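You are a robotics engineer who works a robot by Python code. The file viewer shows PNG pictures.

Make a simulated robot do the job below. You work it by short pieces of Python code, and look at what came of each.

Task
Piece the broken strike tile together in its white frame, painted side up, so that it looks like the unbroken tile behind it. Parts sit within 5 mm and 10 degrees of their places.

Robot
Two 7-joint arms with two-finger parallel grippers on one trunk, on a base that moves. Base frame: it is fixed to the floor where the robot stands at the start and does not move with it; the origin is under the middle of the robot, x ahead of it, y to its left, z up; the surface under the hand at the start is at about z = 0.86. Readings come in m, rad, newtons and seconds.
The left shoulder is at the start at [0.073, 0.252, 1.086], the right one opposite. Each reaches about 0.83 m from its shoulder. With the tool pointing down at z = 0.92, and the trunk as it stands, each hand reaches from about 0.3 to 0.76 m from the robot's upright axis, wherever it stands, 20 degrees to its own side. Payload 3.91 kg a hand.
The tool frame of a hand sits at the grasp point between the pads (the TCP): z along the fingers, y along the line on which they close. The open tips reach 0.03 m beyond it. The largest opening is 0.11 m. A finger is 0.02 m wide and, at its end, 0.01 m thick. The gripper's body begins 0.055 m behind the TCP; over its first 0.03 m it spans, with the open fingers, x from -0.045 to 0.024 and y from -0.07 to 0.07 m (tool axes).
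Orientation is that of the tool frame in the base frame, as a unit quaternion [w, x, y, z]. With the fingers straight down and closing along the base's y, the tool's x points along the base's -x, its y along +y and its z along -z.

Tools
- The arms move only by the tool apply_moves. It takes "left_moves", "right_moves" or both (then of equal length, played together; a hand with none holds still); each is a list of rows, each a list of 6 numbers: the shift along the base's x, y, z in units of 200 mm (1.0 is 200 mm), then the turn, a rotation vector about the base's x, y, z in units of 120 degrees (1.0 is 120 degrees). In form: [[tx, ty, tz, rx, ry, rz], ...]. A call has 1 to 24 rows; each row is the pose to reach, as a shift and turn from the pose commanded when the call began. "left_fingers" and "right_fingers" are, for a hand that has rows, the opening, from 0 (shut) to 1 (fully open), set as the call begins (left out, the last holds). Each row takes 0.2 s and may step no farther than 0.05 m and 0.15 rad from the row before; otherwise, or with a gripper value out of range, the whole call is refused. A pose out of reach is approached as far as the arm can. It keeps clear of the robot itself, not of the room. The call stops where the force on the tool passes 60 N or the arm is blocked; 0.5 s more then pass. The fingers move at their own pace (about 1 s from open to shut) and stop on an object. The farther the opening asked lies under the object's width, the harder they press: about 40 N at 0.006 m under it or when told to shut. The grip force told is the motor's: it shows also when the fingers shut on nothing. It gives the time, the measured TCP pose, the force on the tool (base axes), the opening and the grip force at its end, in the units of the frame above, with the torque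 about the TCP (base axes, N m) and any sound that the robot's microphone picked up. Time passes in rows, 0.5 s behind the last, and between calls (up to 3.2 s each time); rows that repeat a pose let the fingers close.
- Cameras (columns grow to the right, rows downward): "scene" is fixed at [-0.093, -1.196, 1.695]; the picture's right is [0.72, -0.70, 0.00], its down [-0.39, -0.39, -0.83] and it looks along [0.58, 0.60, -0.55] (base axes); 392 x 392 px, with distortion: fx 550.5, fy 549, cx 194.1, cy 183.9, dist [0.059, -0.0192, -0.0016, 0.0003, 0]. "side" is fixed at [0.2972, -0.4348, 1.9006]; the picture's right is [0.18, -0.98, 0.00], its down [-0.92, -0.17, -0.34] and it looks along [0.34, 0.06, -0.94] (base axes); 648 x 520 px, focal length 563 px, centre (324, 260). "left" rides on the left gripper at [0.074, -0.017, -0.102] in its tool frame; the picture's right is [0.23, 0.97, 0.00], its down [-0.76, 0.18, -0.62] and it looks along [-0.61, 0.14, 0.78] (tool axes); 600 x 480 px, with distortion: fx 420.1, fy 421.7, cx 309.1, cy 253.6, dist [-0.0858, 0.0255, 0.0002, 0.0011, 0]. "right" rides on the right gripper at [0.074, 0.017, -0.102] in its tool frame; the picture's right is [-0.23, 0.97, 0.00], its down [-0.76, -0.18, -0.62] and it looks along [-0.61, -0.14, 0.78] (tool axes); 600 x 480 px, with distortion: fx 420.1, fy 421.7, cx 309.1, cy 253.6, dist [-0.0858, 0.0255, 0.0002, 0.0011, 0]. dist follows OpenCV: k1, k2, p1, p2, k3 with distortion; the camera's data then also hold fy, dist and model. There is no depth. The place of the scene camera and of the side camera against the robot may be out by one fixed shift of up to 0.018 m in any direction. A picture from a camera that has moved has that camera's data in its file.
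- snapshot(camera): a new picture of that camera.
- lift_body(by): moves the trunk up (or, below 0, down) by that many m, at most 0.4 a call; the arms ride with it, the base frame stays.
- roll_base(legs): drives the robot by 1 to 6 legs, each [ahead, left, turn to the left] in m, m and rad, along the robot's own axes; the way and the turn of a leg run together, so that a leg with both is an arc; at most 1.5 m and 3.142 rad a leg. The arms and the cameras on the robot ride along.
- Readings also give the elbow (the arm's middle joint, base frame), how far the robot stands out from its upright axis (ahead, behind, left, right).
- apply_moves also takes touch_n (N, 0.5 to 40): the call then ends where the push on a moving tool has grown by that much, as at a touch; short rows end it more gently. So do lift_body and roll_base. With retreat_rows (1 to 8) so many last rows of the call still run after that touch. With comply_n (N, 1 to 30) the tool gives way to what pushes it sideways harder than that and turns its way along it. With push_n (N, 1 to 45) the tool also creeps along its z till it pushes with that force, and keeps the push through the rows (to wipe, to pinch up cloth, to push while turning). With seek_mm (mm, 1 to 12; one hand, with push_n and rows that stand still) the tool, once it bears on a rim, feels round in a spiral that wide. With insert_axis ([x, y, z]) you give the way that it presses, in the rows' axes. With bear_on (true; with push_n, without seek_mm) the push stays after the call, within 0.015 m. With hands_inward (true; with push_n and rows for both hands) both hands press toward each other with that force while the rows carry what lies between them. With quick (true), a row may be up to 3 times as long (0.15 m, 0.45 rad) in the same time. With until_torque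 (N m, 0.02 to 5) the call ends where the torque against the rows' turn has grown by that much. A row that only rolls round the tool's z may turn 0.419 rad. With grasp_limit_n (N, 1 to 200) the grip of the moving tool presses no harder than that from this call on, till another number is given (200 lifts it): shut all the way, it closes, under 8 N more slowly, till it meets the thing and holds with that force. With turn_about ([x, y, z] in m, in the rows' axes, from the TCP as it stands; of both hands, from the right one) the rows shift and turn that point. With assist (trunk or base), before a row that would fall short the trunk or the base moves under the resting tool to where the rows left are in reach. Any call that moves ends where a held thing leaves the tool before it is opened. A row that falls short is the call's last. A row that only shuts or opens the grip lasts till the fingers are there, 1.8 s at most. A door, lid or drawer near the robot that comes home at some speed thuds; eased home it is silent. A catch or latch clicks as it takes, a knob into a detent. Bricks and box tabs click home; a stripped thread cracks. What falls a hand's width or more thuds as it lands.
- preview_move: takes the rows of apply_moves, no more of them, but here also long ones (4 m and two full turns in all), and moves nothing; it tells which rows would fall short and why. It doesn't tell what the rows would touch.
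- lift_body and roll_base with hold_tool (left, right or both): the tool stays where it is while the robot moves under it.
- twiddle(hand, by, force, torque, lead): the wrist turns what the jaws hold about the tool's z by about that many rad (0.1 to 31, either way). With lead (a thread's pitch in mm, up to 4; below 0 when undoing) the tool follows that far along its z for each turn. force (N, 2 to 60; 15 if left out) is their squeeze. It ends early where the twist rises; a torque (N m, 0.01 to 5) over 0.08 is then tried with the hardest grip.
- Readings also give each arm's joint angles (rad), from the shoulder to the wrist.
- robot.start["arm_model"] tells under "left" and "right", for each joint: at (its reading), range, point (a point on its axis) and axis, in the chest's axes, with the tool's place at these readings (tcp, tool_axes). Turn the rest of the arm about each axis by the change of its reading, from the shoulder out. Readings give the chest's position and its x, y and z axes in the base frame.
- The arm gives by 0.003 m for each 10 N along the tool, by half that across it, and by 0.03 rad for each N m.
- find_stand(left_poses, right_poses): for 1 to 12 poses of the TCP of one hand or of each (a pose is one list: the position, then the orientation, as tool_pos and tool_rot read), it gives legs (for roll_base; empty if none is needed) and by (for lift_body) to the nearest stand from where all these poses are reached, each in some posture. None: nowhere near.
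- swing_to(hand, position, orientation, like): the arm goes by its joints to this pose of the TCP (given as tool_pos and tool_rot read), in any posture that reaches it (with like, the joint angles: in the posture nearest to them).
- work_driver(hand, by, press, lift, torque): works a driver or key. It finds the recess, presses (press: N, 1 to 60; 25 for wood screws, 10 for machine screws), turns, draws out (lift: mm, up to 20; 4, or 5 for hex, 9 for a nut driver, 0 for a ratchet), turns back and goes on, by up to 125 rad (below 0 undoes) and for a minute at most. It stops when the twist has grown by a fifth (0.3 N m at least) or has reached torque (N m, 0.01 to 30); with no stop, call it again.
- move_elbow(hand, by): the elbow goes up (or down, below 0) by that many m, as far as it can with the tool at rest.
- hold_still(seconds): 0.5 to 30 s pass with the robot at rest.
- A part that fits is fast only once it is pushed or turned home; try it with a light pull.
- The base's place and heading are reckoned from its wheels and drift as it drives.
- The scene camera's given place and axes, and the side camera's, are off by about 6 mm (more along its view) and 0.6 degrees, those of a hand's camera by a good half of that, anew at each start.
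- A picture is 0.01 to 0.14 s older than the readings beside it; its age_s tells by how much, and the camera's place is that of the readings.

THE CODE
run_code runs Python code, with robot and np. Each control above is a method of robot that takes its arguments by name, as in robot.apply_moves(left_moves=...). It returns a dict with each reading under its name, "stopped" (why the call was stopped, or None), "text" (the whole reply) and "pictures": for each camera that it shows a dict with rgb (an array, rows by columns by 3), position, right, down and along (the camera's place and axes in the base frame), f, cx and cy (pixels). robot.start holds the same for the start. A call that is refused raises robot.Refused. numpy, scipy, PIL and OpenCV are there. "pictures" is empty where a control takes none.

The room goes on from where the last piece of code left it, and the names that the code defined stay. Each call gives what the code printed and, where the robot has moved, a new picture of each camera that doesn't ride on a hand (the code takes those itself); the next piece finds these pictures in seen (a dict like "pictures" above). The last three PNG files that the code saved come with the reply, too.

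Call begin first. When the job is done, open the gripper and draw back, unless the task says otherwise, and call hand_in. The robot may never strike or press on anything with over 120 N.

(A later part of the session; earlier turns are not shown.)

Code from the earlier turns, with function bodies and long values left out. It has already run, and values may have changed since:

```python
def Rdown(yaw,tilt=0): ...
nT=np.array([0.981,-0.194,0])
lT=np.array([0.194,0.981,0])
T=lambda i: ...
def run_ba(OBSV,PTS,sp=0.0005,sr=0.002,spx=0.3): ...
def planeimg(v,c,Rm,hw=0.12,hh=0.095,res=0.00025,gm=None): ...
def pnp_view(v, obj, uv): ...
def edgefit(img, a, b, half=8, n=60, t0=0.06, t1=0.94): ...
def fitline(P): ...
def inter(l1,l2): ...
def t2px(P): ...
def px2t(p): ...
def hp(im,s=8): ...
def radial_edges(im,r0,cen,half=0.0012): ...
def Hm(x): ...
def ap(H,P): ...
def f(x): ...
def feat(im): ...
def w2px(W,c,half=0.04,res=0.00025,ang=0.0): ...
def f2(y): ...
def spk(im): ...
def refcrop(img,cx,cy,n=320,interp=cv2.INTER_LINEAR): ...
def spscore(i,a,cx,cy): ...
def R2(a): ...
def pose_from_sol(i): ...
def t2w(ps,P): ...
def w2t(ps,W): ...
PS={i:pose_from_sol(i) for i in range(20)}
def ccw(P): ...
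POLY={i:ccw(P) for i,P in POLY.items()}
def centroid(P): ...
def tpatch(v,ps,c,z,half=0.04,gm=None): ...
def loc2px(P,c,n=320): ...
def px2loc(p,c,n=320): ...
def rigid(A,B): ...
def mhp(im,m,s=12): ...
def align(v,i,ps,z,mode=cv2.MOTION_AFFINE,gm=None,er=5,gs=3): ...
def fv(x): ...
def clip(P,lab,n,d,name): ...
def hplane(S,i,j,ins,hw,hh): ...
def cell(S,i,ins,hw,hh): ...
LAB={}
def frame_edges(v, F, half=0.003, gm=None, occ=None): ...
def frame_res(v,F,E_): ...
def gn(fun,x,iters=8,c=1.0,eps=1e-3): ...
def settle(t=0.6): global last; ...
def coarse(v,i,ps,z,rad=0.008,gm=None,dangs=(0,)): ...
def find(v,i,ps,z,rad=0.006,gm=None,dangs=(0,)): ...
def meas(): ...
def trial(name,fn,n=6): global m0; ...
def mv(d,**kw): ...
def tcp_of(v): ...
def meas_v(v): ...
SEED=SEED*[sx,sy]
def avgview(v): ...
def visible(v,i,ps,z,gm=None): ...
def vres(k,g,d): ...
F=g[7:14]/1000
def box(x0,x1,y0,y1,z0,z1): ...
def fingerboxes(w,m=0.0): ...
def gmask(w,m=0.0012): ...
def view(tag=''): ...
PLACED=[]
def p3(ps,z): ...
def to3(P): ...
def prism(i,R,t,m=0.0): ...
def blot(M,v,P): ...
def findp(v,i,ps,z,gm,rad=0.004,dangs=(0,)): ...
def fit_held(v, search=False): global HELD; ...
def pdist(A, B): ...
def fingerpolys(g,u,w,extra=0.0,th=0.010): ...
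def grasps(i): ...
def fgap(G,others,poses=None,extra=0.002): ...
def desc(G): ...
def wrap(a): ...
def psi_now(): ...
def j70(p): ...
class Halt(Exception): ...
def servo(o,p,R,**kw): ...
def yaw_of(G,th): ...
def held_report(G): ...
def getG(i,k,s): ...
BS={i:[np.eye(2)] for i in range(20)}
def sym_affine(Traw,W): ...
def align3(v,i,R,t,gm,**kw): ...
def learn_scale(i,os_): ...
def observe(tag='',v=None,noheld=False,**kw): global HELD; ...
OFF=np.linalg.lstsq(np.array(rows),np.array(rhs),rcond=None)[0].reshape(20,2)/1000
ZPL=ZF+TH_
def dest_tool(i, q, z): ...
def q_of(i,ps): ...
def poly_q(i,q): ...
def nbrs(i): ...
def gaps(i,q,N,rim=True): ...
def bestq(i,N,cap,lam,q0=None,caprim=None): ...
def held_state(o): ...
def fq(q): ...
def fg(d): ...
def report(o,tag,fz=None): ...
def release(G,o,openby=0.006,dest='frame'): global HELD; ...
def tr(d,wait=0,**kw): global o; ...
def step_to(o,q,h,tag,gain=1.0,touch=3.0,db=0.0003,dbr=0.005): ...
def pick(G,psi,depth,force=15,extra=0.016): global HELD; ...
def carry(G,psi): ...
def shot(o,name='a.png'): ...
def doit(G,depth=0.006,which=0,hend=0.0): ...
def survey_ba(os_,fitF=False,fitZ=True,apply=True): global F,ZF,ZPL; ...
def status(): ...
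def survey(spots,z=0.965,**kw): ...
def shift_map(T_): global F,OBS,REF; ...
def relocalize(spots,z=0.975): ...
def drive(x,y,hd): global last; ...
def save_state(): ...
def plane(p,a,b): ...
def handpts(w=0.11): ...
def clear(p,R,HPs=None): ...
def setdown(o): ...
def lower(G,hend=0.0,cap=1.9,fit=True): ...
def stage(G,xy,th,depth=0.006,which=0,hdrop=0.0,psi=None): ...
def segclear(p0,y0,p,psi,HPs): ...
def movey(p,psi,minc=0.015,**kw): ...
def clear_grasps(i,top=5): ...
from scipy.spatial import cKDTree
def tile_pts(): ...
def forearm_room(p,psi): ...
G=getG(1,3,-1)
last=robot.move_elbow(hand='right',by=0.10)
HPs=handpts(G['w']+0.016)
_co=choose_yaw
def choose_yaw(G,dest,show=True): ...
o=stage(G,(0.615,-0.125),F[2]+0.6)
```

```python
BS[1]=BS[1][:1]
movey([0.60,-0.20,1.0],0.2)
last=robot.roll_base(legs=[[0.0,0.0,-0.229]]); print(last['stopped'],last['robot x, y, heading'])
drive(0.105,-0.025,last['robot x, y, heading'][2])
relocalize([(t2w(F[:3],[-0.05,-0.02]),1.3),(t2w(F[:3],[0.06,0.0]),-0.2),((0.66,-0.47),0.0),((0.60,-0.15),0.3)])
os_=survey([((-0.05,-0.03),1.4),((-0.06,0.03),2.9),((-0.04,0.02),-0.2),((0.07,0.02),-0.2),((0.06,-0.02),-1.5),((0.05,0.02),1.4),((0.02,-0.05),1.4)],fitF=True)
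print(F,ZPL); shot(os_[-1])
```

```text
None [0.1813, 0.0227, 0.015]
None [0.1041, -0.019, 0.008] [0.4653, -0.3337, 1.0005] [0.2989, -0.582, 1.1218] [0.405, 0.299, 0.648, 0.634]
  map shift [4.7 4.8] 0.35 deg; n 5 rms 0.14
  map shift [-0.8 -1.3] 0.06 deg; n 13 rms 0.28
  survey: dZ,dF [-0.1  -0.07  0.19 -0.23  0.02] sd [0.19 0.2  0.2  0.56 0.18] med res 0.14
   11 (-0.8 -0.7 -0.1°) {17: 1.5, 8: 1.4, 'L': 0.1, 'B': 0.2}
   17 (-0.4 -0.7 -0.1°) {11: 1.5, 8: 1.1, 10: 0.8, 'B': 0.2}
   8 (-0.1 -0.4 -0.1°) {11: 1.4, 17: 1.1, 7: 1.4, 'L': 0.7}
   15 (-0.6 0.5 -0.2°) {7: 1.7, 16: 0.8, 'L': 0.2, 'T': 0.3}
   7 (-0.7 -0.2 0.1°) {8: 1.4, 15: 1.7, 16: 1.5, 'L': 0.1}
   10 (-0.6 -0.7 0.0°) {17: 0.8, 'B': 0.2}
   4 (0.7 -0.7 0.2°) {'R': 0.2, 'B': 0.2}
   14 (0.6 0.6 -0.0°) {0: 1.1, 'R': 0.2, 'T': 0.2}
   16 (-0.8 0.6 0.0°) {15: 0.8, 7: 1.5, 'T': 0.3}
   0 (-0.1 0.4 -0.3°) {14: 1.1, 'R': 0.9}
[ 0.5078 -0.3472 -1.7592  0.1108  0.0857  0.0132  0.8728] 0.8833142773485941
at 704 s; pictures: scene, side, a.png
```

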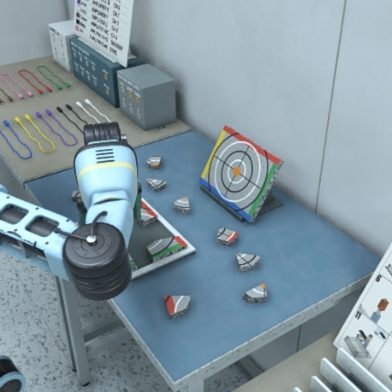

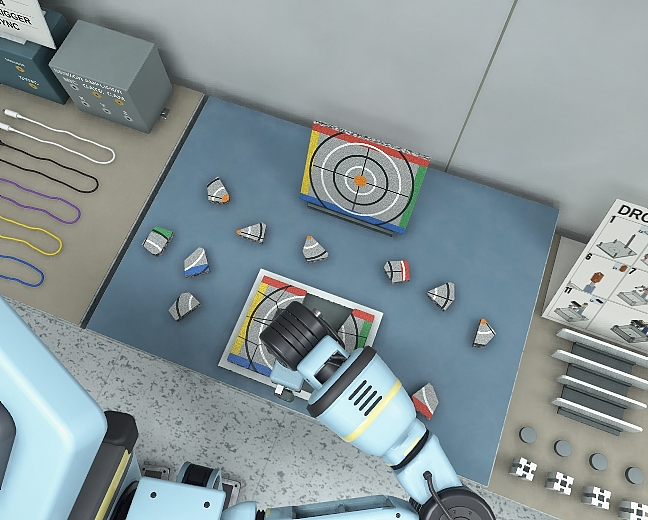

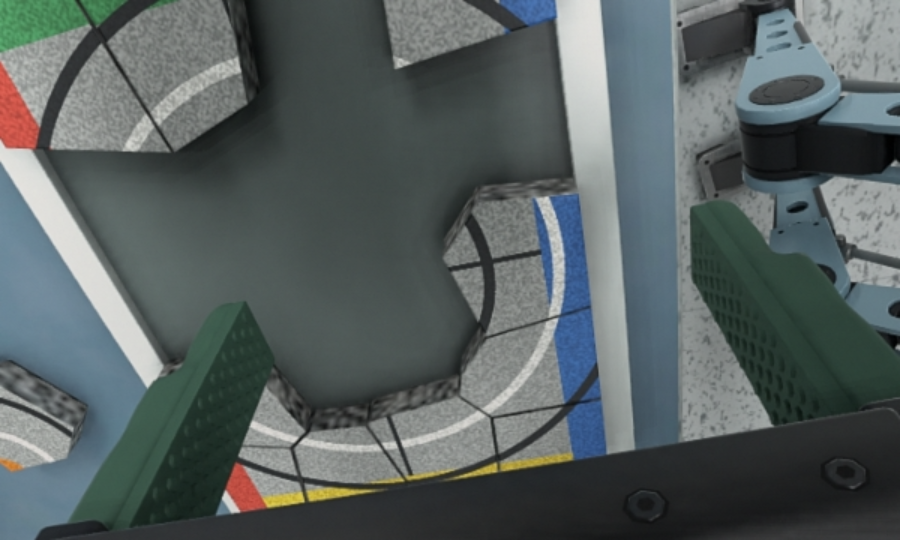

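```python
OFF[1]=[0.0001,-0.0005]; OFF[6]=[0.0005,-0.0002]
G=getG(1,0,5); o=doit(G)
```

```text
== shard 1 edge 0(B) w 52.5 s 5 xc 10.7 corner 0 slant 0 marg 4.3 cost 4.5 finger gap 6.0
  yaw options [[2.65, -1.16, -1.76, 0.13, 2.35, 2.65], [0.79, 1.98, 1.38, 0.14, -0.79, -0.49]] reach 0.0 0.0
  obs[hov] tcp [ 625.9 -122.2  950. ] corr [ 1.   0.3  0.5  0.4 -0.2 -0. ] sd [0.14 0.16 0.17] shards [1, 6, 9] edges 0 held None moved {} bad []
  finger room at the pick 23.6
  grasp error [-0.1 -0.5  0.5] 0.006
  scale % [-0.24 -0.02 -0.02 -0.15] 4
  width 52.0 (planned 52.5) force 11.8 [0.8, 0.8, 0.1]
  in hand: grasp point [0.5 0.3] depth 6.4 twist -0.1 deg tilt [-0.2  0.4] deg w 52.0
  obs[up] tcp [ 624.1 -124.   948.8] corr [ 0.8  0.4 -0.4  0.2 -0.3 -0.1] sd [0.15 0.18 0.21] shards [6, 9] edges 0 held 0.976 moved {} bad []
  in hand: grasp point [0.5 0.3] depth 6.4 twist -0.1 deg tilt [-0.2  0.4] deg w 52.0
  over: q (-1.4 0.1 0.3°) h 31.9 tilt 0.6 gaps {10: 0.2, 4: 3.0, 'B': 0.8} F None sd [0.08 0.09 0.1 ] sh [0, 4, 14] e 145 cc 0.987
  entry (0.0 1.0 0.2°) {10: 1.6, 4: 1.6, 'B': 1.8}
  down: q (0.2 0.4 -0.3°) h 23.7 tilt 0.1 gaps {10: 1.7, 4: 1.3, 'B': 1.2} F [0.4, 0.0, -1.3] sd [0.07 0.08 0.09] sh [0, 4, 10, 14] e 146 cc 0.988
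  aim: q (-0.4 1.0 0.3°) h 20.5 tilt 0.2 gaps {10: 1.1, 4: 2.0, 'B': 1.7} F [0.6, -0.8, -1.1] sd [0.07 0.08 0.09] sh [0, 4, 10] e 135 cc 0.988
  aim: q (-0.2 1.3 0.3°) h 17.8 tilt 0.2 gaps {10: 1.3, 4: 1.7, 'B': 2.1} F [0.2, 0.6, -1.4] sd [0.07 0.07 0.09] sh [0, 4, 10] e 136 cc 0.988
  in: q (0.4 2.0 0.3°) h 13.2 tilt 0.1 gaps {10: 1.8, 4: 1.1, 'B': 2.7} F [-0.4, 0.3, -0.4] sd [0.07 0.07 0.08] sh [0, 4, 10] e 130 cc 0.988
  in: q (0.3 1.8 0.3°) h 10.2 tilt 0.2 gaps {10: 1.7, 4: 1.2, 'B': 2.6} F [0.1, 0.1, -0.6] sd [0.07 0.07 0.08] sh [0, 4, 10] e 126 cc 0.988
  in: q (0.3 1.9 0.3°) h 5.8 tilt 0.2 gaps {10: 1.7, 4: 1.2, 'B': 2.7} F [0.1, 0.0, -0.9] sd [0.07 0.07 0.08] sh [0, 4, 10] e 115 cc 0.988
  in: q (-0.0 1.5 0.3°) h 2.0 tilt 0.2 gaps {10: 1.5, 4: 1.5, 'B': 2.2} F [-0.9, 0.1, -0.7] sd [0.07 0.07 0.08] sh [0, 4, 10] e 106 cc 0.987
  fit: q (0.4 0.1 0.3°) h 1.6 tilt 0.2 gaps {10: 2.0, 4: 1.3, 'B': 0.9} F [0.3, 0.5, -0.6] sd [0.07 0.06 0.08] sh [0, 4, 10] e 103 cc 0.987
  fit: q (0.5 0.2 0.3°) h 1.6 tilt 0.2 gaps {10: 2.1, 4: 1.2, 'B': 0.9} F [0.2, 0.3, -0.3] sd [0.07 0.06 0.08] sh [0, 4, 10] e 105 cc 0.987
  fit: q (-0.2 -0.6 0.3°) h 1.3 tilt 0.2 gaps {10: 1.5, 4: 1.9, 'B': 0.2} F [-0.8, 0.5, -1.6] sd [0.07 0.07 0.08] sh [0, 4, 10] e 103 cc 0.987
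STOPPED: stopped in row 4 (right hand): the force on the tool changed by as much as was asked; the commanded pose now lies on the row's line, as far along as the tool got
  set: q (-0.1 -0.6 0.3°) h 0.1 tilt 0.1 gaps {10: 1.6, 4: 1.8, 'B': 0.1} F [0.8, 0.7, 0.1] sd [0.06 0.06 0.08] sh [0, 4, 10] e 99 cc 0.987
  obs[let go] tcp [ 440.7 -384.2  907. ] corr [ 0.3  0.5 -0.2 -0.2  0.1  0.4] sd [0.06 0.06 0.07] shards [0, 1, 4, 10] edges 98 held None moved {} bad []
  obs[after] tcp [ 440.9 -383.8  946.9] corr [ 0.5 -0.2 -0.2 -0.1  0.9  0.9] sd [0.07 0.08 0.09] shards [0, 1, 4, 10, 14] edges 158 held None moved {} bad []
  PLACED 1 (-0.1 -0.6 0.2°) {10: 1.5, 4: 1.8, 'B': 0.2} seen
at 733 s; pictures: scene, side, a.png
```

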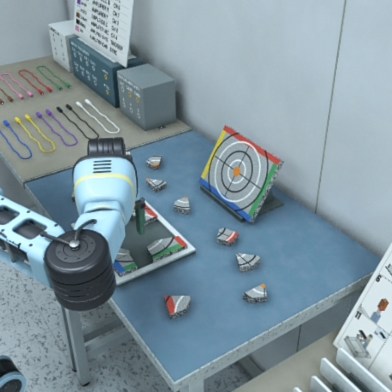

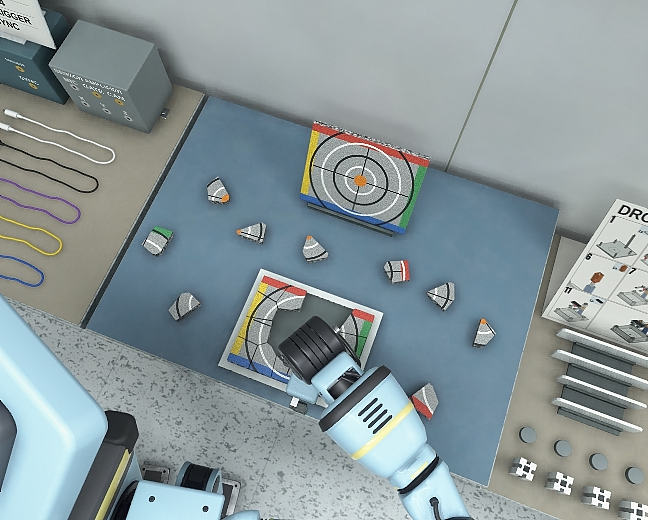

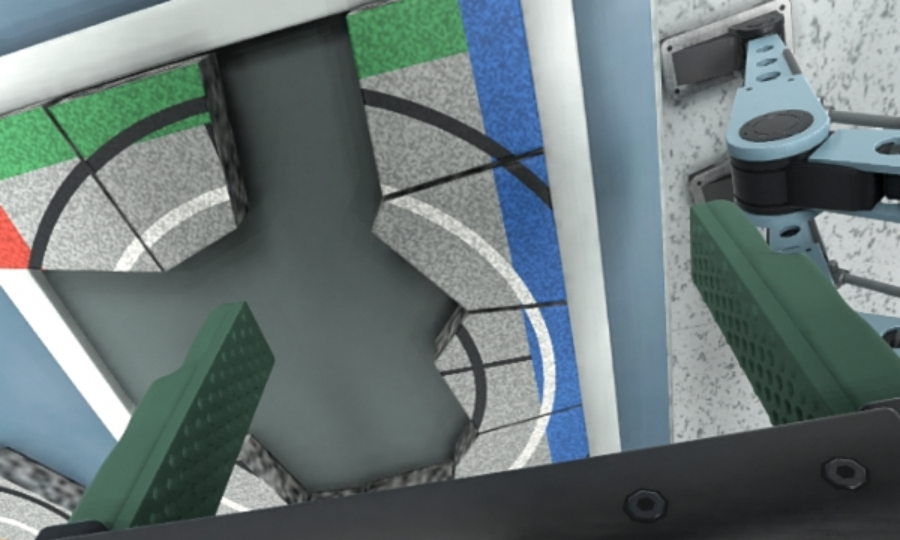

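```python
for s_ in (-3,0,2,4): G=getG(6,0,s_); print(desc(G),'gap %.1f'%(fgap(G,PLACED)*1000))
G=max([getG(6,0,s_) for s_ in (-3,0,2)],key=lambda G:fgap(G,PLACED)); o=doit(G)
```

```text
edge 0(R) w 55.1 s -3 xc -3.0 corner 0 slant 0 marg 10.0 cost 1.5 gap -0.6
edge 0(R) w 55.1 s 0 xc -3.0 corner 0 slant 0 marg 7.0 cost 1.0 gap 2.1
edge 0(R) w 55.1 s 2 xc -3.0 corner 0 slant 0 marg 5.0 cost 1.3 gap 4.1
edge 0(R) w 55.1 s 4 xc -3.0 corner 0 slant 0 marg 3.0 cost 2.4 gap 2.1
== shard 6 edge 0(R) w 55.1 s 2 xc -3.0 corner 0 slant 0 marg 5.0 cost 1.3 finger gap 4.1
  yaw options [[0.9, 1.41, -0.19, 0.19, -0.22, 0.9], [2.92, -1.73, 2.95, 0.18, 2.92, -2.24]] reach 0.0 0.0
  obs[hov] tcp [650.3 -29.5 951.2] corr [-0.   0.   0.1  0.   0.  -0. ] sd [0.5  0.5  0.26] shards [6] edges 0 held None moved {} bad []
  finger room at the pick 78.9
  grasp error [ 0.6  0.2 -0.2] 0.0041
  scale % [ 0.    0.04  0.04 -0.3 ] 6
  width 54.4 (planned 55.1) force 12.0 [0.6, 0.1, -0.1]
  in hand: grasp point [-0.2  0.2] depth 5.8 twist -0.0 deg tilt [-0.1 -0.1] deg w 54.4
  obs[up] tcp [649.1 -29.8 947.5] corr [0. 0. 0. 0. 0. 0.] sd [0.5 0.5 0.5] shards [] edges 0 held 0.976 moved {} bad []
  in hand: grasp point [-0.2  0.2] depth 5.8 twist -0.0 deg tilt [-0.1 -0.2] deg w 54.4
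  over: q (2.2 -1.8 0.1°) h 33.3 tilt 0.2 gaps {4: 0.0, 0: 2.6, 1: 1.4, 'R': -1.4} F None sd [0.09 0.08 0.1 ] sh [1, 4, 10, 14] e 45 cc 0.966
  entry (-0.9 0.3 -0.3°) {4: 1.7, 0: 1.3, 1: 1.4, 'R': 1.7}
  down: q (-2.0 1.2 -0.3°) h 23.2 tilt 0.1 gaps {4: 2.4, 0: 0.7, 1: 1.5, 'R': 2.8} F [-0.2, 0.1, -1.1] sd [0.09 0.07 0.09] sh [0, 1, 4, 10, 14] e 39 cc 0.967
  aim: q (-0.6 0.5 -0.2°) h 20.3 tilt 0.1 gaps {4: 1.9, 0: 1.0, 1: 1.7, 'R': 1.5} F [0.9, 0.2, -0.6] sd [0.08 0.07 0.08] sh [0, 1, 4, 10, 14] e 39 cc 0.966
  aim: q (-1.2 1.1 -0.2°) h 18.5 tilt 0.0 gaps {4: 2.4, 0: 0.6, 1: 1.8, 'R': 2.1} F [-0.7, -0.7, -0.8] sd [0.08 0.06 0.08] sh [0, 1, 4, 10, 14] e 38 cc 0.966
  aim: q (-1.0 0.8 -0.2°) h 17.0 tilt 0.1 gaps {4: 2.2, 0: 0.9, 1: 1.7, 'R': 1.8} F [0.0, -0.1, -0.2] sd [0.09 0.07 0.09] sh [0, 1, 4, 10] e 36 cc 0.965
  aim: q (-1.5 0.2 -0.2°) h 16.9 tilt 0.1 gaps {4: 1.5, 0: 1.6, 1: 0.9, 'R': 2.4} F [0.7, 0.0, -1.0] sd [0.09 0.07 0.09] sh [0, 1, 4, 10] e 40 cc 0.966
  aim: q (-1.1 0.5 -0.2°) h 17.4 tilt 0.1 gaps {4: 1.8, 0: 1.3, 1: 1.3, 'R': 2.0} F [-0.6, 0.6, -1.3] sd [0.09 0.07 0.09] sh [0, 1, 4, 10] e 37 cc 0.966
  in: q (-0.9 0.5 -0.2°) h 13.3 tilt 0.1 gaps {4: 1.8, 0: 1.2, 1: 1.5, 'R': 1.8} F [0.1, -0.8, -0.2] sd [0.09 0.07 0.08] sh [0, 1, 4, 10] e 40 cc 0.965
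  in: q (-0.1 0.2 -0.2°) h 9.4 tilt 0.1 gaps {4: 1.6, 0: 1.4, 1: 1.7, 'R': 0.9} F [0.1, 0.9, -0.3] sd [0.1  0.07 0.1 ] sh [0, 1, 4] e 38 cc 0.963
  in: q (0.1 0.2 -0.2°) h 5.9 tilt 0.1 gaps {4: 1.6, 0: 1.3, 1: 1.8, 'R': 0.7} F [0.5, -0.2, 0.0] sd [0.08 0.06 0.08] sh [0, 1, 4, 10] e 36 cc 0.961
  in: q (0.3 -0.8 -0.2°) h 2.0 tilt 0.1 gaps {4: 0.6, 0: 2.3, 1: 1.1, 'R': 0.6} F [0.4, -0.4, -0.6] sd [0.08 0.06 0.08] sh [0, 1, 4, 10] e 32 cc 0.961
  fit: q (0.8 0.2 -0.2°) h 1.5 tilt 0.1 gaps {4: 1.7, 0: 1.2, 1: 2.2, 'R': 0.1} F [-0.1, -1.5, 0.4] sd [0.08 0.06 0.08] sh [0, 1, 4, 10] e 33 cc 0.96
STOPPED: stopped in row 4 (right hand): the force on the tool changed by as much as was asked; the commanded pose now lies on the row's line, as far along as the tool got
  set: q (0.7 0.2 -0.2°) h -0.0 tilt 0.1 gaps {4: 1.7, 0: 1.2, 1: 2.2, 'R': 0.1} F [-0.4, -0.8, 0.4] sd [0.08 0.06 0.08] sh [0, 1, 4, 10] e 32 cc 0.961
  obs[let go] tcp [ 474.  -425.6  907.5] corr [ 0.7 -0.1 -0.6 -0.3  0.4  0.3] sd [0.08 0.06 0.07] shards [0, 1, 4, 6, 10] edges 36 held None moved {} bad []
  obs[after] tcp [ 474.6 -424.7  947.7] corr [-0.4 -0.4 -0.6 -0.5  0.6 -0.1] sd [0.09 0.08 0.09] shards [0, 1, 4, 6, 10, 14] edges 82 held None moved {} bad []
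  PLACED 6 (0.7 0.2 -0.2°) {4: 1.7, 0: 1.2, 1: 2.2, 'R': 0.1} seen
at 767 s; pictures: scene, side, a.png
```

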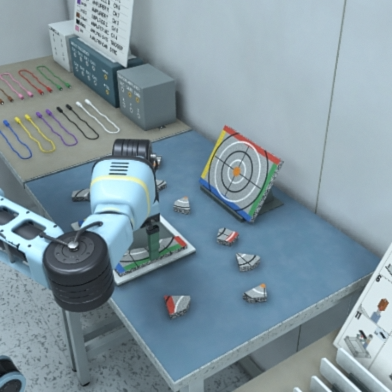

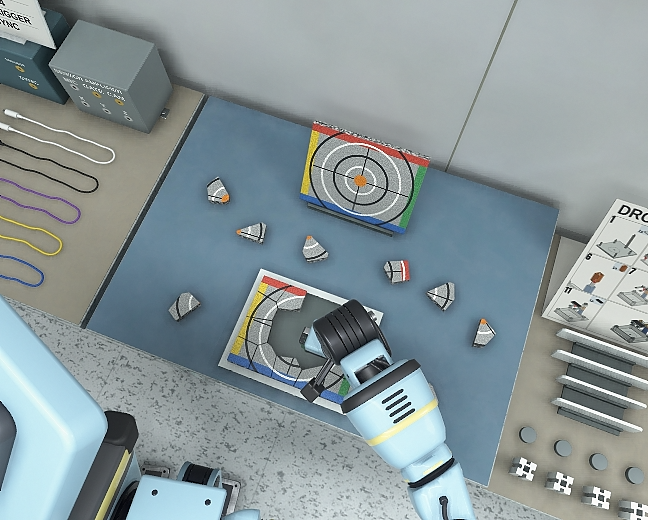

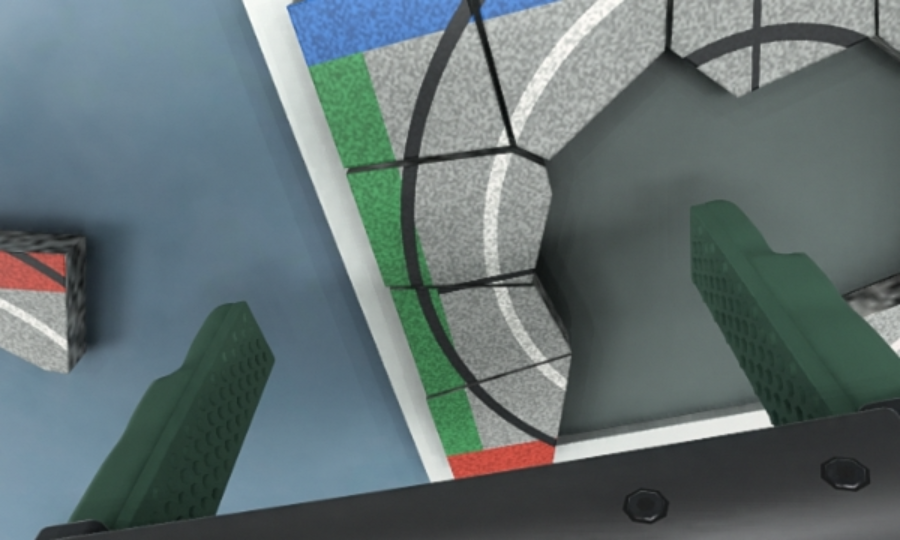

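```python
for s_ in (-2,0,2,3,4,6): G=getG(19,0,s_); print(desc(G),'gap %.1f'%(fgap(G,PLACED)*1000))
G=[G for G in [getG(19,0,s_) for s_ in (0,1,2,3,4,5)] if fgap(G,PLACED)>0.003][0]; o=doit(G)
```

```text
edge 0(T) w 50.6 s -2 xc -12.0 corner 1 slant 7 marg 0.0 cost 7.7 gap 1.4
edge 0(T) w 50.4 s 0 xc -10.0 corner 1 slant 7 marg 0.0 cost 6.8 gap 3.4
edge 0(T) w 50.1 s 2 xc -8.0 corner 1 slant 7 marg 0.0 cost 6.6 gap 5.4
edge 0(T) w 50.0 s 3 xc -7.0 corner 1 slant 7 marg 0.0 cost 6.5 gap 6.4
edge 0(T) w 49.9 s 4 xc -6.0 corner 1 slant 7 marg 0.0 cost 6.4 gap 7.4
edge 0(T) w 49.7 s 6 xc -4.0 corner 1 slant 7 marg 0.0 cost 6.2 gap 9.4
== shard 19 edge 0(T) w 50.4 s 0 xc -10.0 corner 1 slant 7 marg 0.0 cost 6.8 finger gap 3.4
  yaw options [[2.25, -2.08, 1.38, 0.16, 2.25, -0.67], [2.47, 1.06, -1.76, 0.16, -0.9, 2.47]] reach 0.0 0.0
  obs[hov] tcp [ 441.3 -582.1  950. ] corr [-0.   0.  -0.1 -0.  -0.  -0. ] sd [0.5  0.5  0.27] shards [19] edges 0 held None moved {19: [0.7, -0.0, 0.1]} bad []
  finger room at the pick 88.0
  grasp error [-0.1  0.4 -0.5] 0.0051
  scale % [-0.2   0.03  0.03  0.11] 8
  width 49.8 (planned 50.4) force 12.3 [1.0, -0.3, 1.0]
  in hand: grasp point [0.1 0.3] depth 5.3 twist 0.1 deg tilt [ 0.  -0.4] deg w 49.8
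  obs[up] tcp [ 439.9 -584.7  947.7] corr [0. 0. 0. 0. 0. 0.] sd [0.5 0.5 0.5] shards [] edges 0 held 0.976 moved {} bad []
  in hand: grasp point [0.1 0.3] depth 5.4 twist 0.1 deg tilt [ 0.  -0.3] deg w 49.8
  over: q (0.7 0.6 0.2°) h 34.3 tilt 0.6 gaps {14: 0.9, 0: 1.5, 'T': 0.2} F None sd [0.07 0.08 0.09] sh [0, 1, 6, 10, 14] e 37 cc 0.979
  entry (-0.5 -0.9 -0.0°) {14: 1.9, 0: 2.0, 'T': 1.8}
  down: q (0.1 -0.5 -0.0°) h 23.1 tilt 0.2 gaps {14: 1.4, 0: 1.5, 'T': 1.4} F [0.3, -0.1, -1.0] sd [0.07 0.09 0.09] sh [0, 6, 10, 14] e 40 cc 0.979
  aim: q (-1.3 -1.6 0.0°) h 19.4 tilt 0.1 gaps {14: 2.4, 0: 2.6, 'T': 2.5} F [0.4, -0.7, -0.5] sd [0.07 0.09 0.08] sh [0, 6, 10, 14] e 41 cc 0.979
  aim: q (-0.4 -0.4 0.0°) h 18.7 tilt 0.1 gaps {14: 1.9, 0: 2.0, 'T': 1.3} F [0.7, -0.1, -0.4] sd [0.07 0.09 0.1 ] sh [0, 6, 14] e 42 cc 0.979
  in: q (-0.9 -0.8 0.0°) h 14.9 tilt 0.1 gaps {14: 2.3, 0: 2.4, 'T': 1.7} F [-0.2, 0.3, -0.8] sd [0.07 0.09 0.1 ] sh [0, 6, 14] e 46 cc 0.979
  in: q (-0.9 -0.7 0.1°) h 11.3 tilt 0.1 gaps {14: 2.3, 0: 2.4, 'T': 1.6} F [0.2, 1.2, -0.6] sd [0.07 0.09 0.09] sh [0, 6, 14] e 44 cc 0.98
  in: q (-0.9 -0.7 0.1°) h 7.5 tilt 0.1 gaps {14: 2.2, 0: 2.3, 'T': 1.6} F [0.1, 0.3, -0.1] sd [0.07 0.09 0.09] sh [0, 6, 14] e 43 cc 0.98
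  in: q (0.1 -0.9 0.1°) h 2.8 tilt 0.1 gaps {14: 1.2, 0: 1.3, 'T': 1.8} F [0.5, 0.3, -0.2] sd [0.06 0.09 0.09] sh [0, 6, 14] e 41 cc 0.98
  in: q (-0.2 -0.6 0.1°) h 2.4 tilt 0.1 gaps {14: 1.6, 0: 1.7, 'T': 1.4} F [0.9, 0.1, -0.6] sd [0.06 0.09 0.09] sh [0, 6, 14] e 41 cc 0.98
  fit: q (-0.2 -0.4 0.1°) h 0.9 tilt 0.1 gaps {14: 1.6, 0: 1.7, 'T': 1.3} F [0.0, -0.4, -1.3] sd [0.06 0.09 0.08] sh [0, 6, 14] e 42 cc 0.98
  fit: q (0.9 0.8 0.1°) h 1.3 tilt 0.1 gaps {14: 0.9, 0: 1.6, 'T': 0.1} F [0.4, -0.5, -0.7] sd [0.06 0.09 0.09] sh [0, 6, 14] e 44 cc 0.98
STOPPED: stopped in row 4 (right hand): the force on the tool changed by as much as was asked; the commanded pose now lies on the row's line, as far along as the tool got
  set: q (0.8 0.8 0.1°) h -0.3 tilt 0.1 gaps {14: 0.9, 0: 1.7, 'T': 0.1} F [0.4, 0.3, -1.0] sd [0.06 0.09 0.08] sh [0, 6, 14] e 41 cc 0.98
  obs[let go] tcp [ 559.2 -402.   907.7] corr [0.4 0.1 0.5 0.6 0.1 0.3] sd [0.06 0.09 0.08] shards [0, 6, 14, 19] edges 47 held None moved {} bad []
  obs[after] tcp [ 559.1 -401.7  947.2] corr [ 0.2  0.4 -1.   0.5 -0.2  0.9] sd [0.07 0.09 0.09] shards [0, 1, 6, 14, 16, 19] edges 98 held None moved {} bad []
  PLACED 19 (1.0 0.7 0.0°) {14: 0.8, 0: 1.6, 'T': 0.2} seen
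at 804 s; pictures: scene, side, a.png
```

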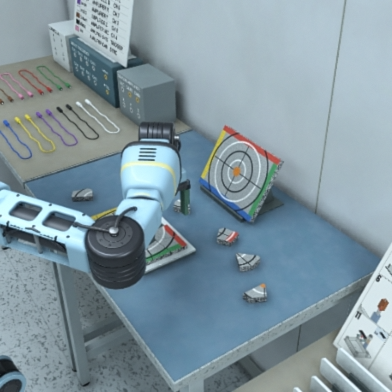

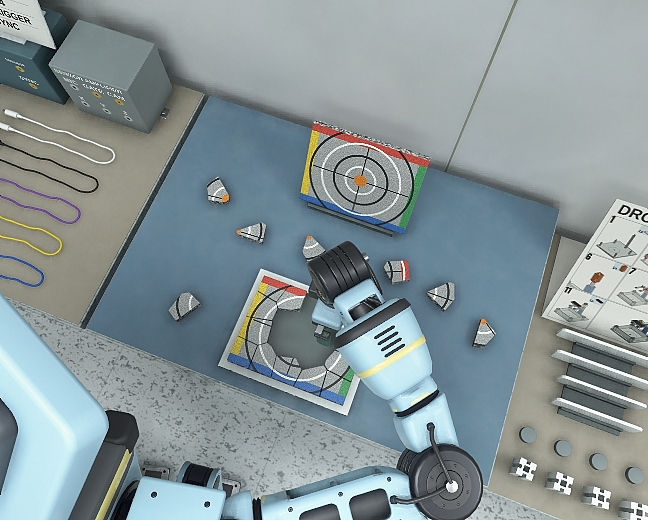

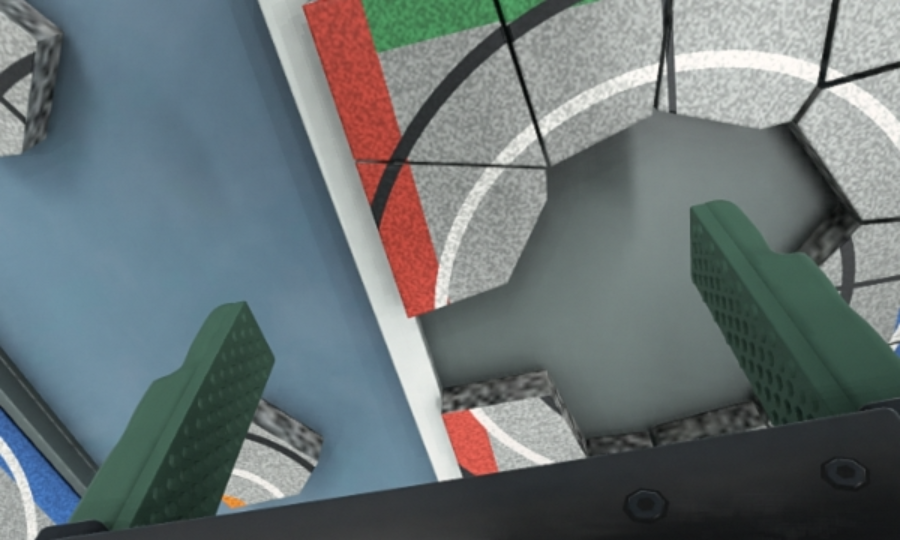

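```python
OFF[12]=[0.0,0.0005]
G=getG(12,0,2); o=doit(G); save_state()
```

```text
== shard 12 edge 0(T) w 47.3 s 2 xc 8.0 corner 0 slant 0 marg 4.0 cost 3.1 finger gap 8.9
  yaw options [[0.55, 0.21, 1.38, 0.04, 0.03, -0.55], [3.11, 3.35, -1.76, 0.02, -3.11, 2.59]] reach 0.0 0.0
  obs[hov] tcp [ 670.8 -499.8  950. ] corr [ 0.1  0.  -0.4  0.1 -0.  -0.1] sd [0.18 0.19 0.21] shards [12, 13] edges 0 held None moved {} bad []
  finger room at the pick 38.3
  grasp error [ 0.5 -0.2 -0.3] 0.0039
  scale % [-0.23 -0.1  -0.1  -0.02] 17
  width 46.8 (planned 47.3) force 11.8 [0.0, -0.4, 0.1]
  in hand: grasp point [-0.5  0.3] depth 6.0 twist -0.0 deg tilt [ 0.  -0.2] deg w 46.8
  obs[up] tcp [ 670.1 -500.7  948.7] corr [ 0.3 -0.5 -0.  -0.  -0.   0.2] sd [0.18 0.2  0.26] shards [13] edges 0 held 0.987 moved {} bad []
  in hand: grasp point [-0.5  0.3] depth 6.0 twist -0.0 deg tilt [ 0.  -0.2] deg w 46.8
  over: q (-0.4 -0.0 0.2°) h 34.4 tilt 0.3 gaps {16: 1.3, 19: 2.6, 'T': 0.9} F None sd [0.07 0.1  0.1 ] sh [2, 15, 16, 17, 19] e 48 cc 0.99
  entry (0.1 -1.0 -0.0°) {16: 1.9, 19: 2.2, 'T': 1.9}
  down: q (0.9 0.1 0.1°) h 23.3 tilt 0.0 gaps {16: 2.6, 19: 1.4, 'T': 0.8} F [-0.4, -0.2, -0.8] sd [0.07 0.1  0.1 ] sh [2, 15, 16, 17, 19] e 43 cc 0.99
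  aim: q (-0.2 -1.3 0.2°) h 19.9 tilt 0.1 gaps {16: 1.5, 19: 2.6, 'T': 2.1} F [1.1, 0.4, -1.5] sd [0.07 0.1  0.1 ] sh [2, 16, 17, 19] e 43 cc 0.99
  aim: q (-0.2 -1.3 0.2°) h 18.2 tilt 0.0 gaps {16: 1.5, 19: 2.6, 'T': 2.1} F [0.0, -0.2, -1.2] sd [0.07 0.1  0.1 ] sh [2, 16, 17, 19] e 43 cc 0.99
  in: q (0.5 -0.6 0.1°) h 14.4 tilt 0.1 gaps {16: 2.3, 19: 1.8, 'T': 1.5} F [0.8, 0.6, -0.4] sd [0.06 0.1  0.09] sh [2, 16, 17, 19] e 42 cc 0.99
  in: q (0.4 -0.3 0.1°) h 10.7 tilt 0.0 gaps {16: 2.2, 19: 1.8, 'T': 1.2} F [0.2, -0.2, -0.5] sd [0.07 0.11 0.11] sh [2, 16, 19] e 39 cc 0.99
  in: q (0.9 -1.3 0.2°) h 6.6 tilt 0.1 gaps {16: 2.6, 19: 1.5, 'T': 2.2} F [0.1, 0.4, -1.2] sd [0.07 0.11 0.11] sh [2, 16, 19] e 36 cc 0.99
  in: q (1.2 -0.8 0.2°) h 2.1 tilt 0.0 gaps {16: 3.0, 19: 1.1, 'T': 1.7} F [0.4, -0.3, -0.2] sd [0.07 0.11 0.11] sh [2, 16, 19] e 32 cc 0.99
  fit: q (-0.0 0.0 0.1°) h 1.7 tilt 0.1 gaps {16: 1.7, 19: 2.2, 'T': 0.8} F [0.0, -1.3, -1.3] sd [0.07 0.11 0.11] sh [2, 16, 19] e 34 cc 0.99
STOPPED: stopped in row 4 (right hand): the force on the tool changed by as much as was asked; the commanded pose now lies on the row's line, as far along as the tool got
  set: q (-0.0 0.1 0.1°) h 0.2 tilt 0.1 gaps {16: 1.7, 19: 2.2, 'T': 0.7} F [-0.4, -0.3, 0.6] sd [0.07 0.1  0.1 ] sh [2, 16, 19] e 33 cc 0.99
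  obs[let go] tcp [ 570.5 -355.2  907.4] corr [-0.1 -0.  -0.7 -0.2 -0.8 -0.2] sd [0.06 0.1  0.09] shards [2, 12, 16, 19] edges 40 held None moved {} bad []
  obs[after] tcp [ 569.5 -355.   947.1] corr [ 0.1 -0.5 -0.8 -0.2 -0.9 -0.7] sd [0.08 0.1  0.1 ] shards [7, 8, 10, 12, 15, 16, 19] edges 84 held None moved {} bad []
  PLACED 12 (-0.3 0.3 0.2°) {16: 1.4, 19: 2.4, 'T': 0.6} seen
at 832 s; pictures: scene, side, a.png
```

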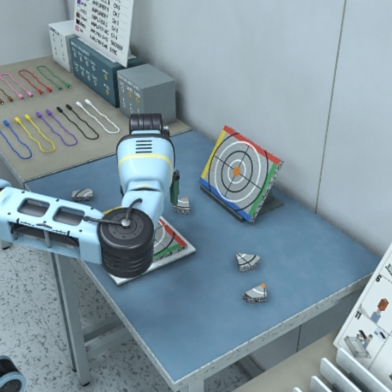

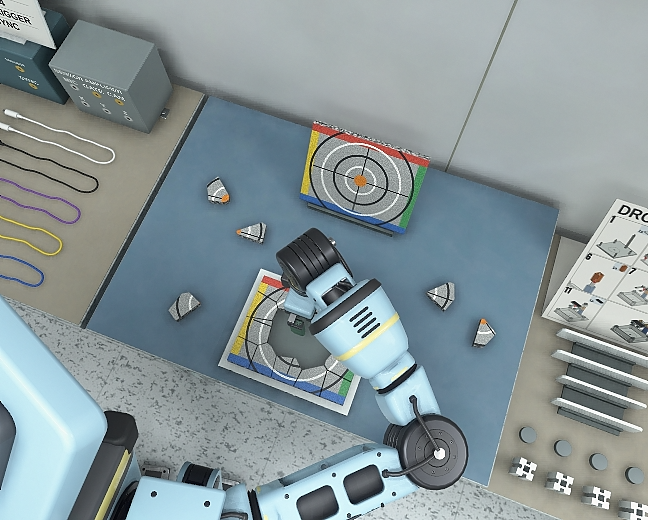

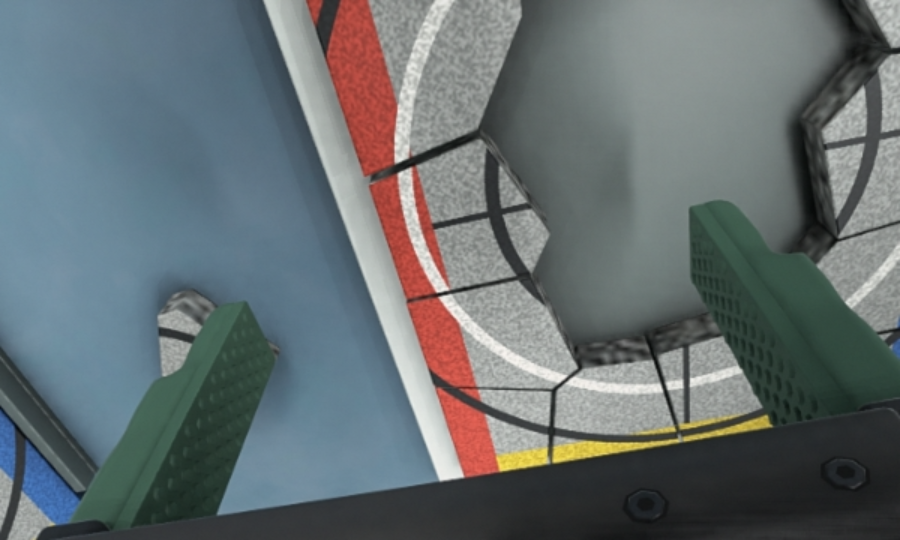

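```python
os_=survey([((-0.03,-0.01),1.4),((-0.03,0.0),2.9),((0.03,0.0),2.9),((0.03,0.01),1.4),((-0.02,0.02),-0.2),((0.03,0.02),-0.2),((0.0,-0.03),-0.2),((0.03,0.0),-1.6)],z=0.975,fitF=True)
from scipy.optimize import linprog
import itertools
def plan_inner(order,gmin=0.7,lim=2.0,cap=2.0):
    n=len(order); A=[];b=[]; NV=5*n+1     # d(2) e(2) t_i, then t
    for a,i in enumerate(order):
        for k,j in enumerate(LAB[i]):
            nn,_=hplane(SEED,i,j,0,0,0)
            if j in PLACED:
                g0=pdist(POLY[i],poly_q(j,q_of(j,PS[j])))*1000; c=None
            elif order.index(j)<a: g0=1.1; c=order.index(j)
            else: continue
            for off in(0,2):
                r=np.zeros(NV); r[5*a+off:5*a+off+2]=nn
                if c is not None: r[5*c:5*c+2]=-nn
                if off: r[5*a+4]=1
                A.append(r); b.append(g0-(0 if off else gmin))
        r=np.zeros(NV); r[-1]=1; r[5*a+4]=-1; A.append(r); b.append(0)
    c=np.zeros(NV); c[-1]=-1; c[4:-1:5]=-0.1
    s=linprog(c,A,b,bounds=([(-lim,lim)]*2+[(-4,4)]*2+[(0,cap)])*n+[(0,cap)])
    return -s.fun,s.x[-1],s.x[:-1].reshape(n,5)
inner=[5,13,9,2,18,3]
res=sorted([(plan_inner(list(p_))[0],p_) for p_ in itertools.permutations(inner)],reverse=True)
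for sc,p_ in res[:4]+[(0,tuple(inner))]:
    r=plan_inner(list(p_)); print(p_,round(r[1],2)); print(r[2].round(1))
```

```text
survey: dZ,dF [-0.01  0.02  0.16  0.33 -0.01] sd [0.18 0.18 0.18 0.51 0.17] med res 0.14
   11 (-0.7 -0.7 -0.1°) {17: 1.5, 8: 1.4, 'L': 0.1, 'B': 0.2}
   17 (-0.3 -0.7 -0.1°) {11: 1.5, 8: 1.1, 10: 0.9, 'B': 0.2}
   8 (-0.1 -0.5 -0.1°) {11: 1.4, 17: 1.1, 7: 1.4, 'L': 0.8}
   15 (-0.6 0.5 -0.2°) {7: 1.7, 16: 0.8, 'L': 0.3, 'T': 0.3}
   7 (-0.7 -0.2 0.1°) {8: 1.4, 15: 1.7, 16: 1.5, 'L': 0.2}
   10 (-0.5 -0.7 -0.0°) {17: 0.9, 1: 1.5, 'B': 0.2}
   4 (0.7 -0.7 0.1°) {1: 1.8, 6: 1.7, 'R': 0.2, 'B': 0.2}
   14 (0.7 0.7 -0.0°) {0: 1.1, 19: 0.8, 'R': 0.2, 'T': 0.2}
   16 (-0.7 0.6 0.0°) {15: 0.8, 7: 1.5, 12: 1.4, 'T': 0.3}
   0 (-0.1 0.4 -0.3°) {14: 1.1, 6: 1.2, 19: 1.6, 'R': 0.8}
   1 (-0.1 -0.6 0.2°) {10: 1.5, 4: 1.8, 6: 2.2, 'B': 0.2}
   6 (0.7 0.1 -0.2°) {4: 1.7, 0: 1.2, 1: 2.2, 'R': 0.1}
   19 (1.0 0.6 0.1°) {14: 0.8, 0: 1.6, 12: 2.4, 'T': 0.2}
   12 (-0.3 0.2 0.2°) {16: 1.4, 19: 2.4, 'T': 0.6}
(9, 5, 18, 2, 13, 3) 1.88
[[-0.9  0.1  2.3 -2.5  2. ]
 [-0.6  0.3  4.  -1.   2. ]
 [-1.7 -0.   1.3  0.7  2. ]
 [-0.5 -1.3 -0.8  0.8  2. ]
 [ 0.  -2.  -1.  -0.   2. ]
 [ 0.3 -1.5  0.8 -0.2  1.9]]
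(9, 5, 18, 2, 3, 13) 1.88
[[-1.   0.3  2.3 -2.5  2. ]
 [-0.4 -0.5  4.  -0.8  2. ]
 [-1.1 -0.5  3.   1.1  2. ]
 [-0.5 -1.3 -0.3  0.4  2. ]
 [-1.4  0.1  0.8 -0.2  1.9]
 [ 0.  -2.  -0.7 -0.3  1.9]]
(9, 5, 18, 3, 13, 2) 1.82
[[-0.9  0.1  2.3 -2.5  2. ]
 [-0.6  0.5  4.  -1.   2. ]
 [-1.6 -0.1  1.1  0.6  2. ]
 [ 0.9  1.2  1.4 -0.8  2. ]
 [ 0.3  0.6 -3.1 -4.   2. ]
 [-2.   0.1 -0.4  0.1  1.8]]
(9, 5, 3, 18, 13, 2) 1.82
[[-1.   0.6  2.3 -2.5  2. ]
 [-0.7  1.   4.  -0.4  2. ]
 [ 0.9  1.2  2.  -1.2  2. ]
 [-2.   0.3 -0.1  0.3  2. ]
 [ 0.3  0.6 -3.1 -4.   2. ]
 [-2.   0.1 -0.4  0.1  1.8]]
(5, 13, 9, 2, 18, 3) 1.36
[[-0.4 -0.7  4.   4.   2. ]
 [ 0.4  0.  -4.  -4.   2. ]
 [-1.   0.3  0.3 -0.5  1.4]
 [ 1.1 -0.2 -0.4 -0.1  1.6]
 [-0.9 -0.6  0.8 -0.1  1.4]
 [-0.7 -1.  -0.3 -0.2  1.4]]
at 848 s; pictures: scene, side
```

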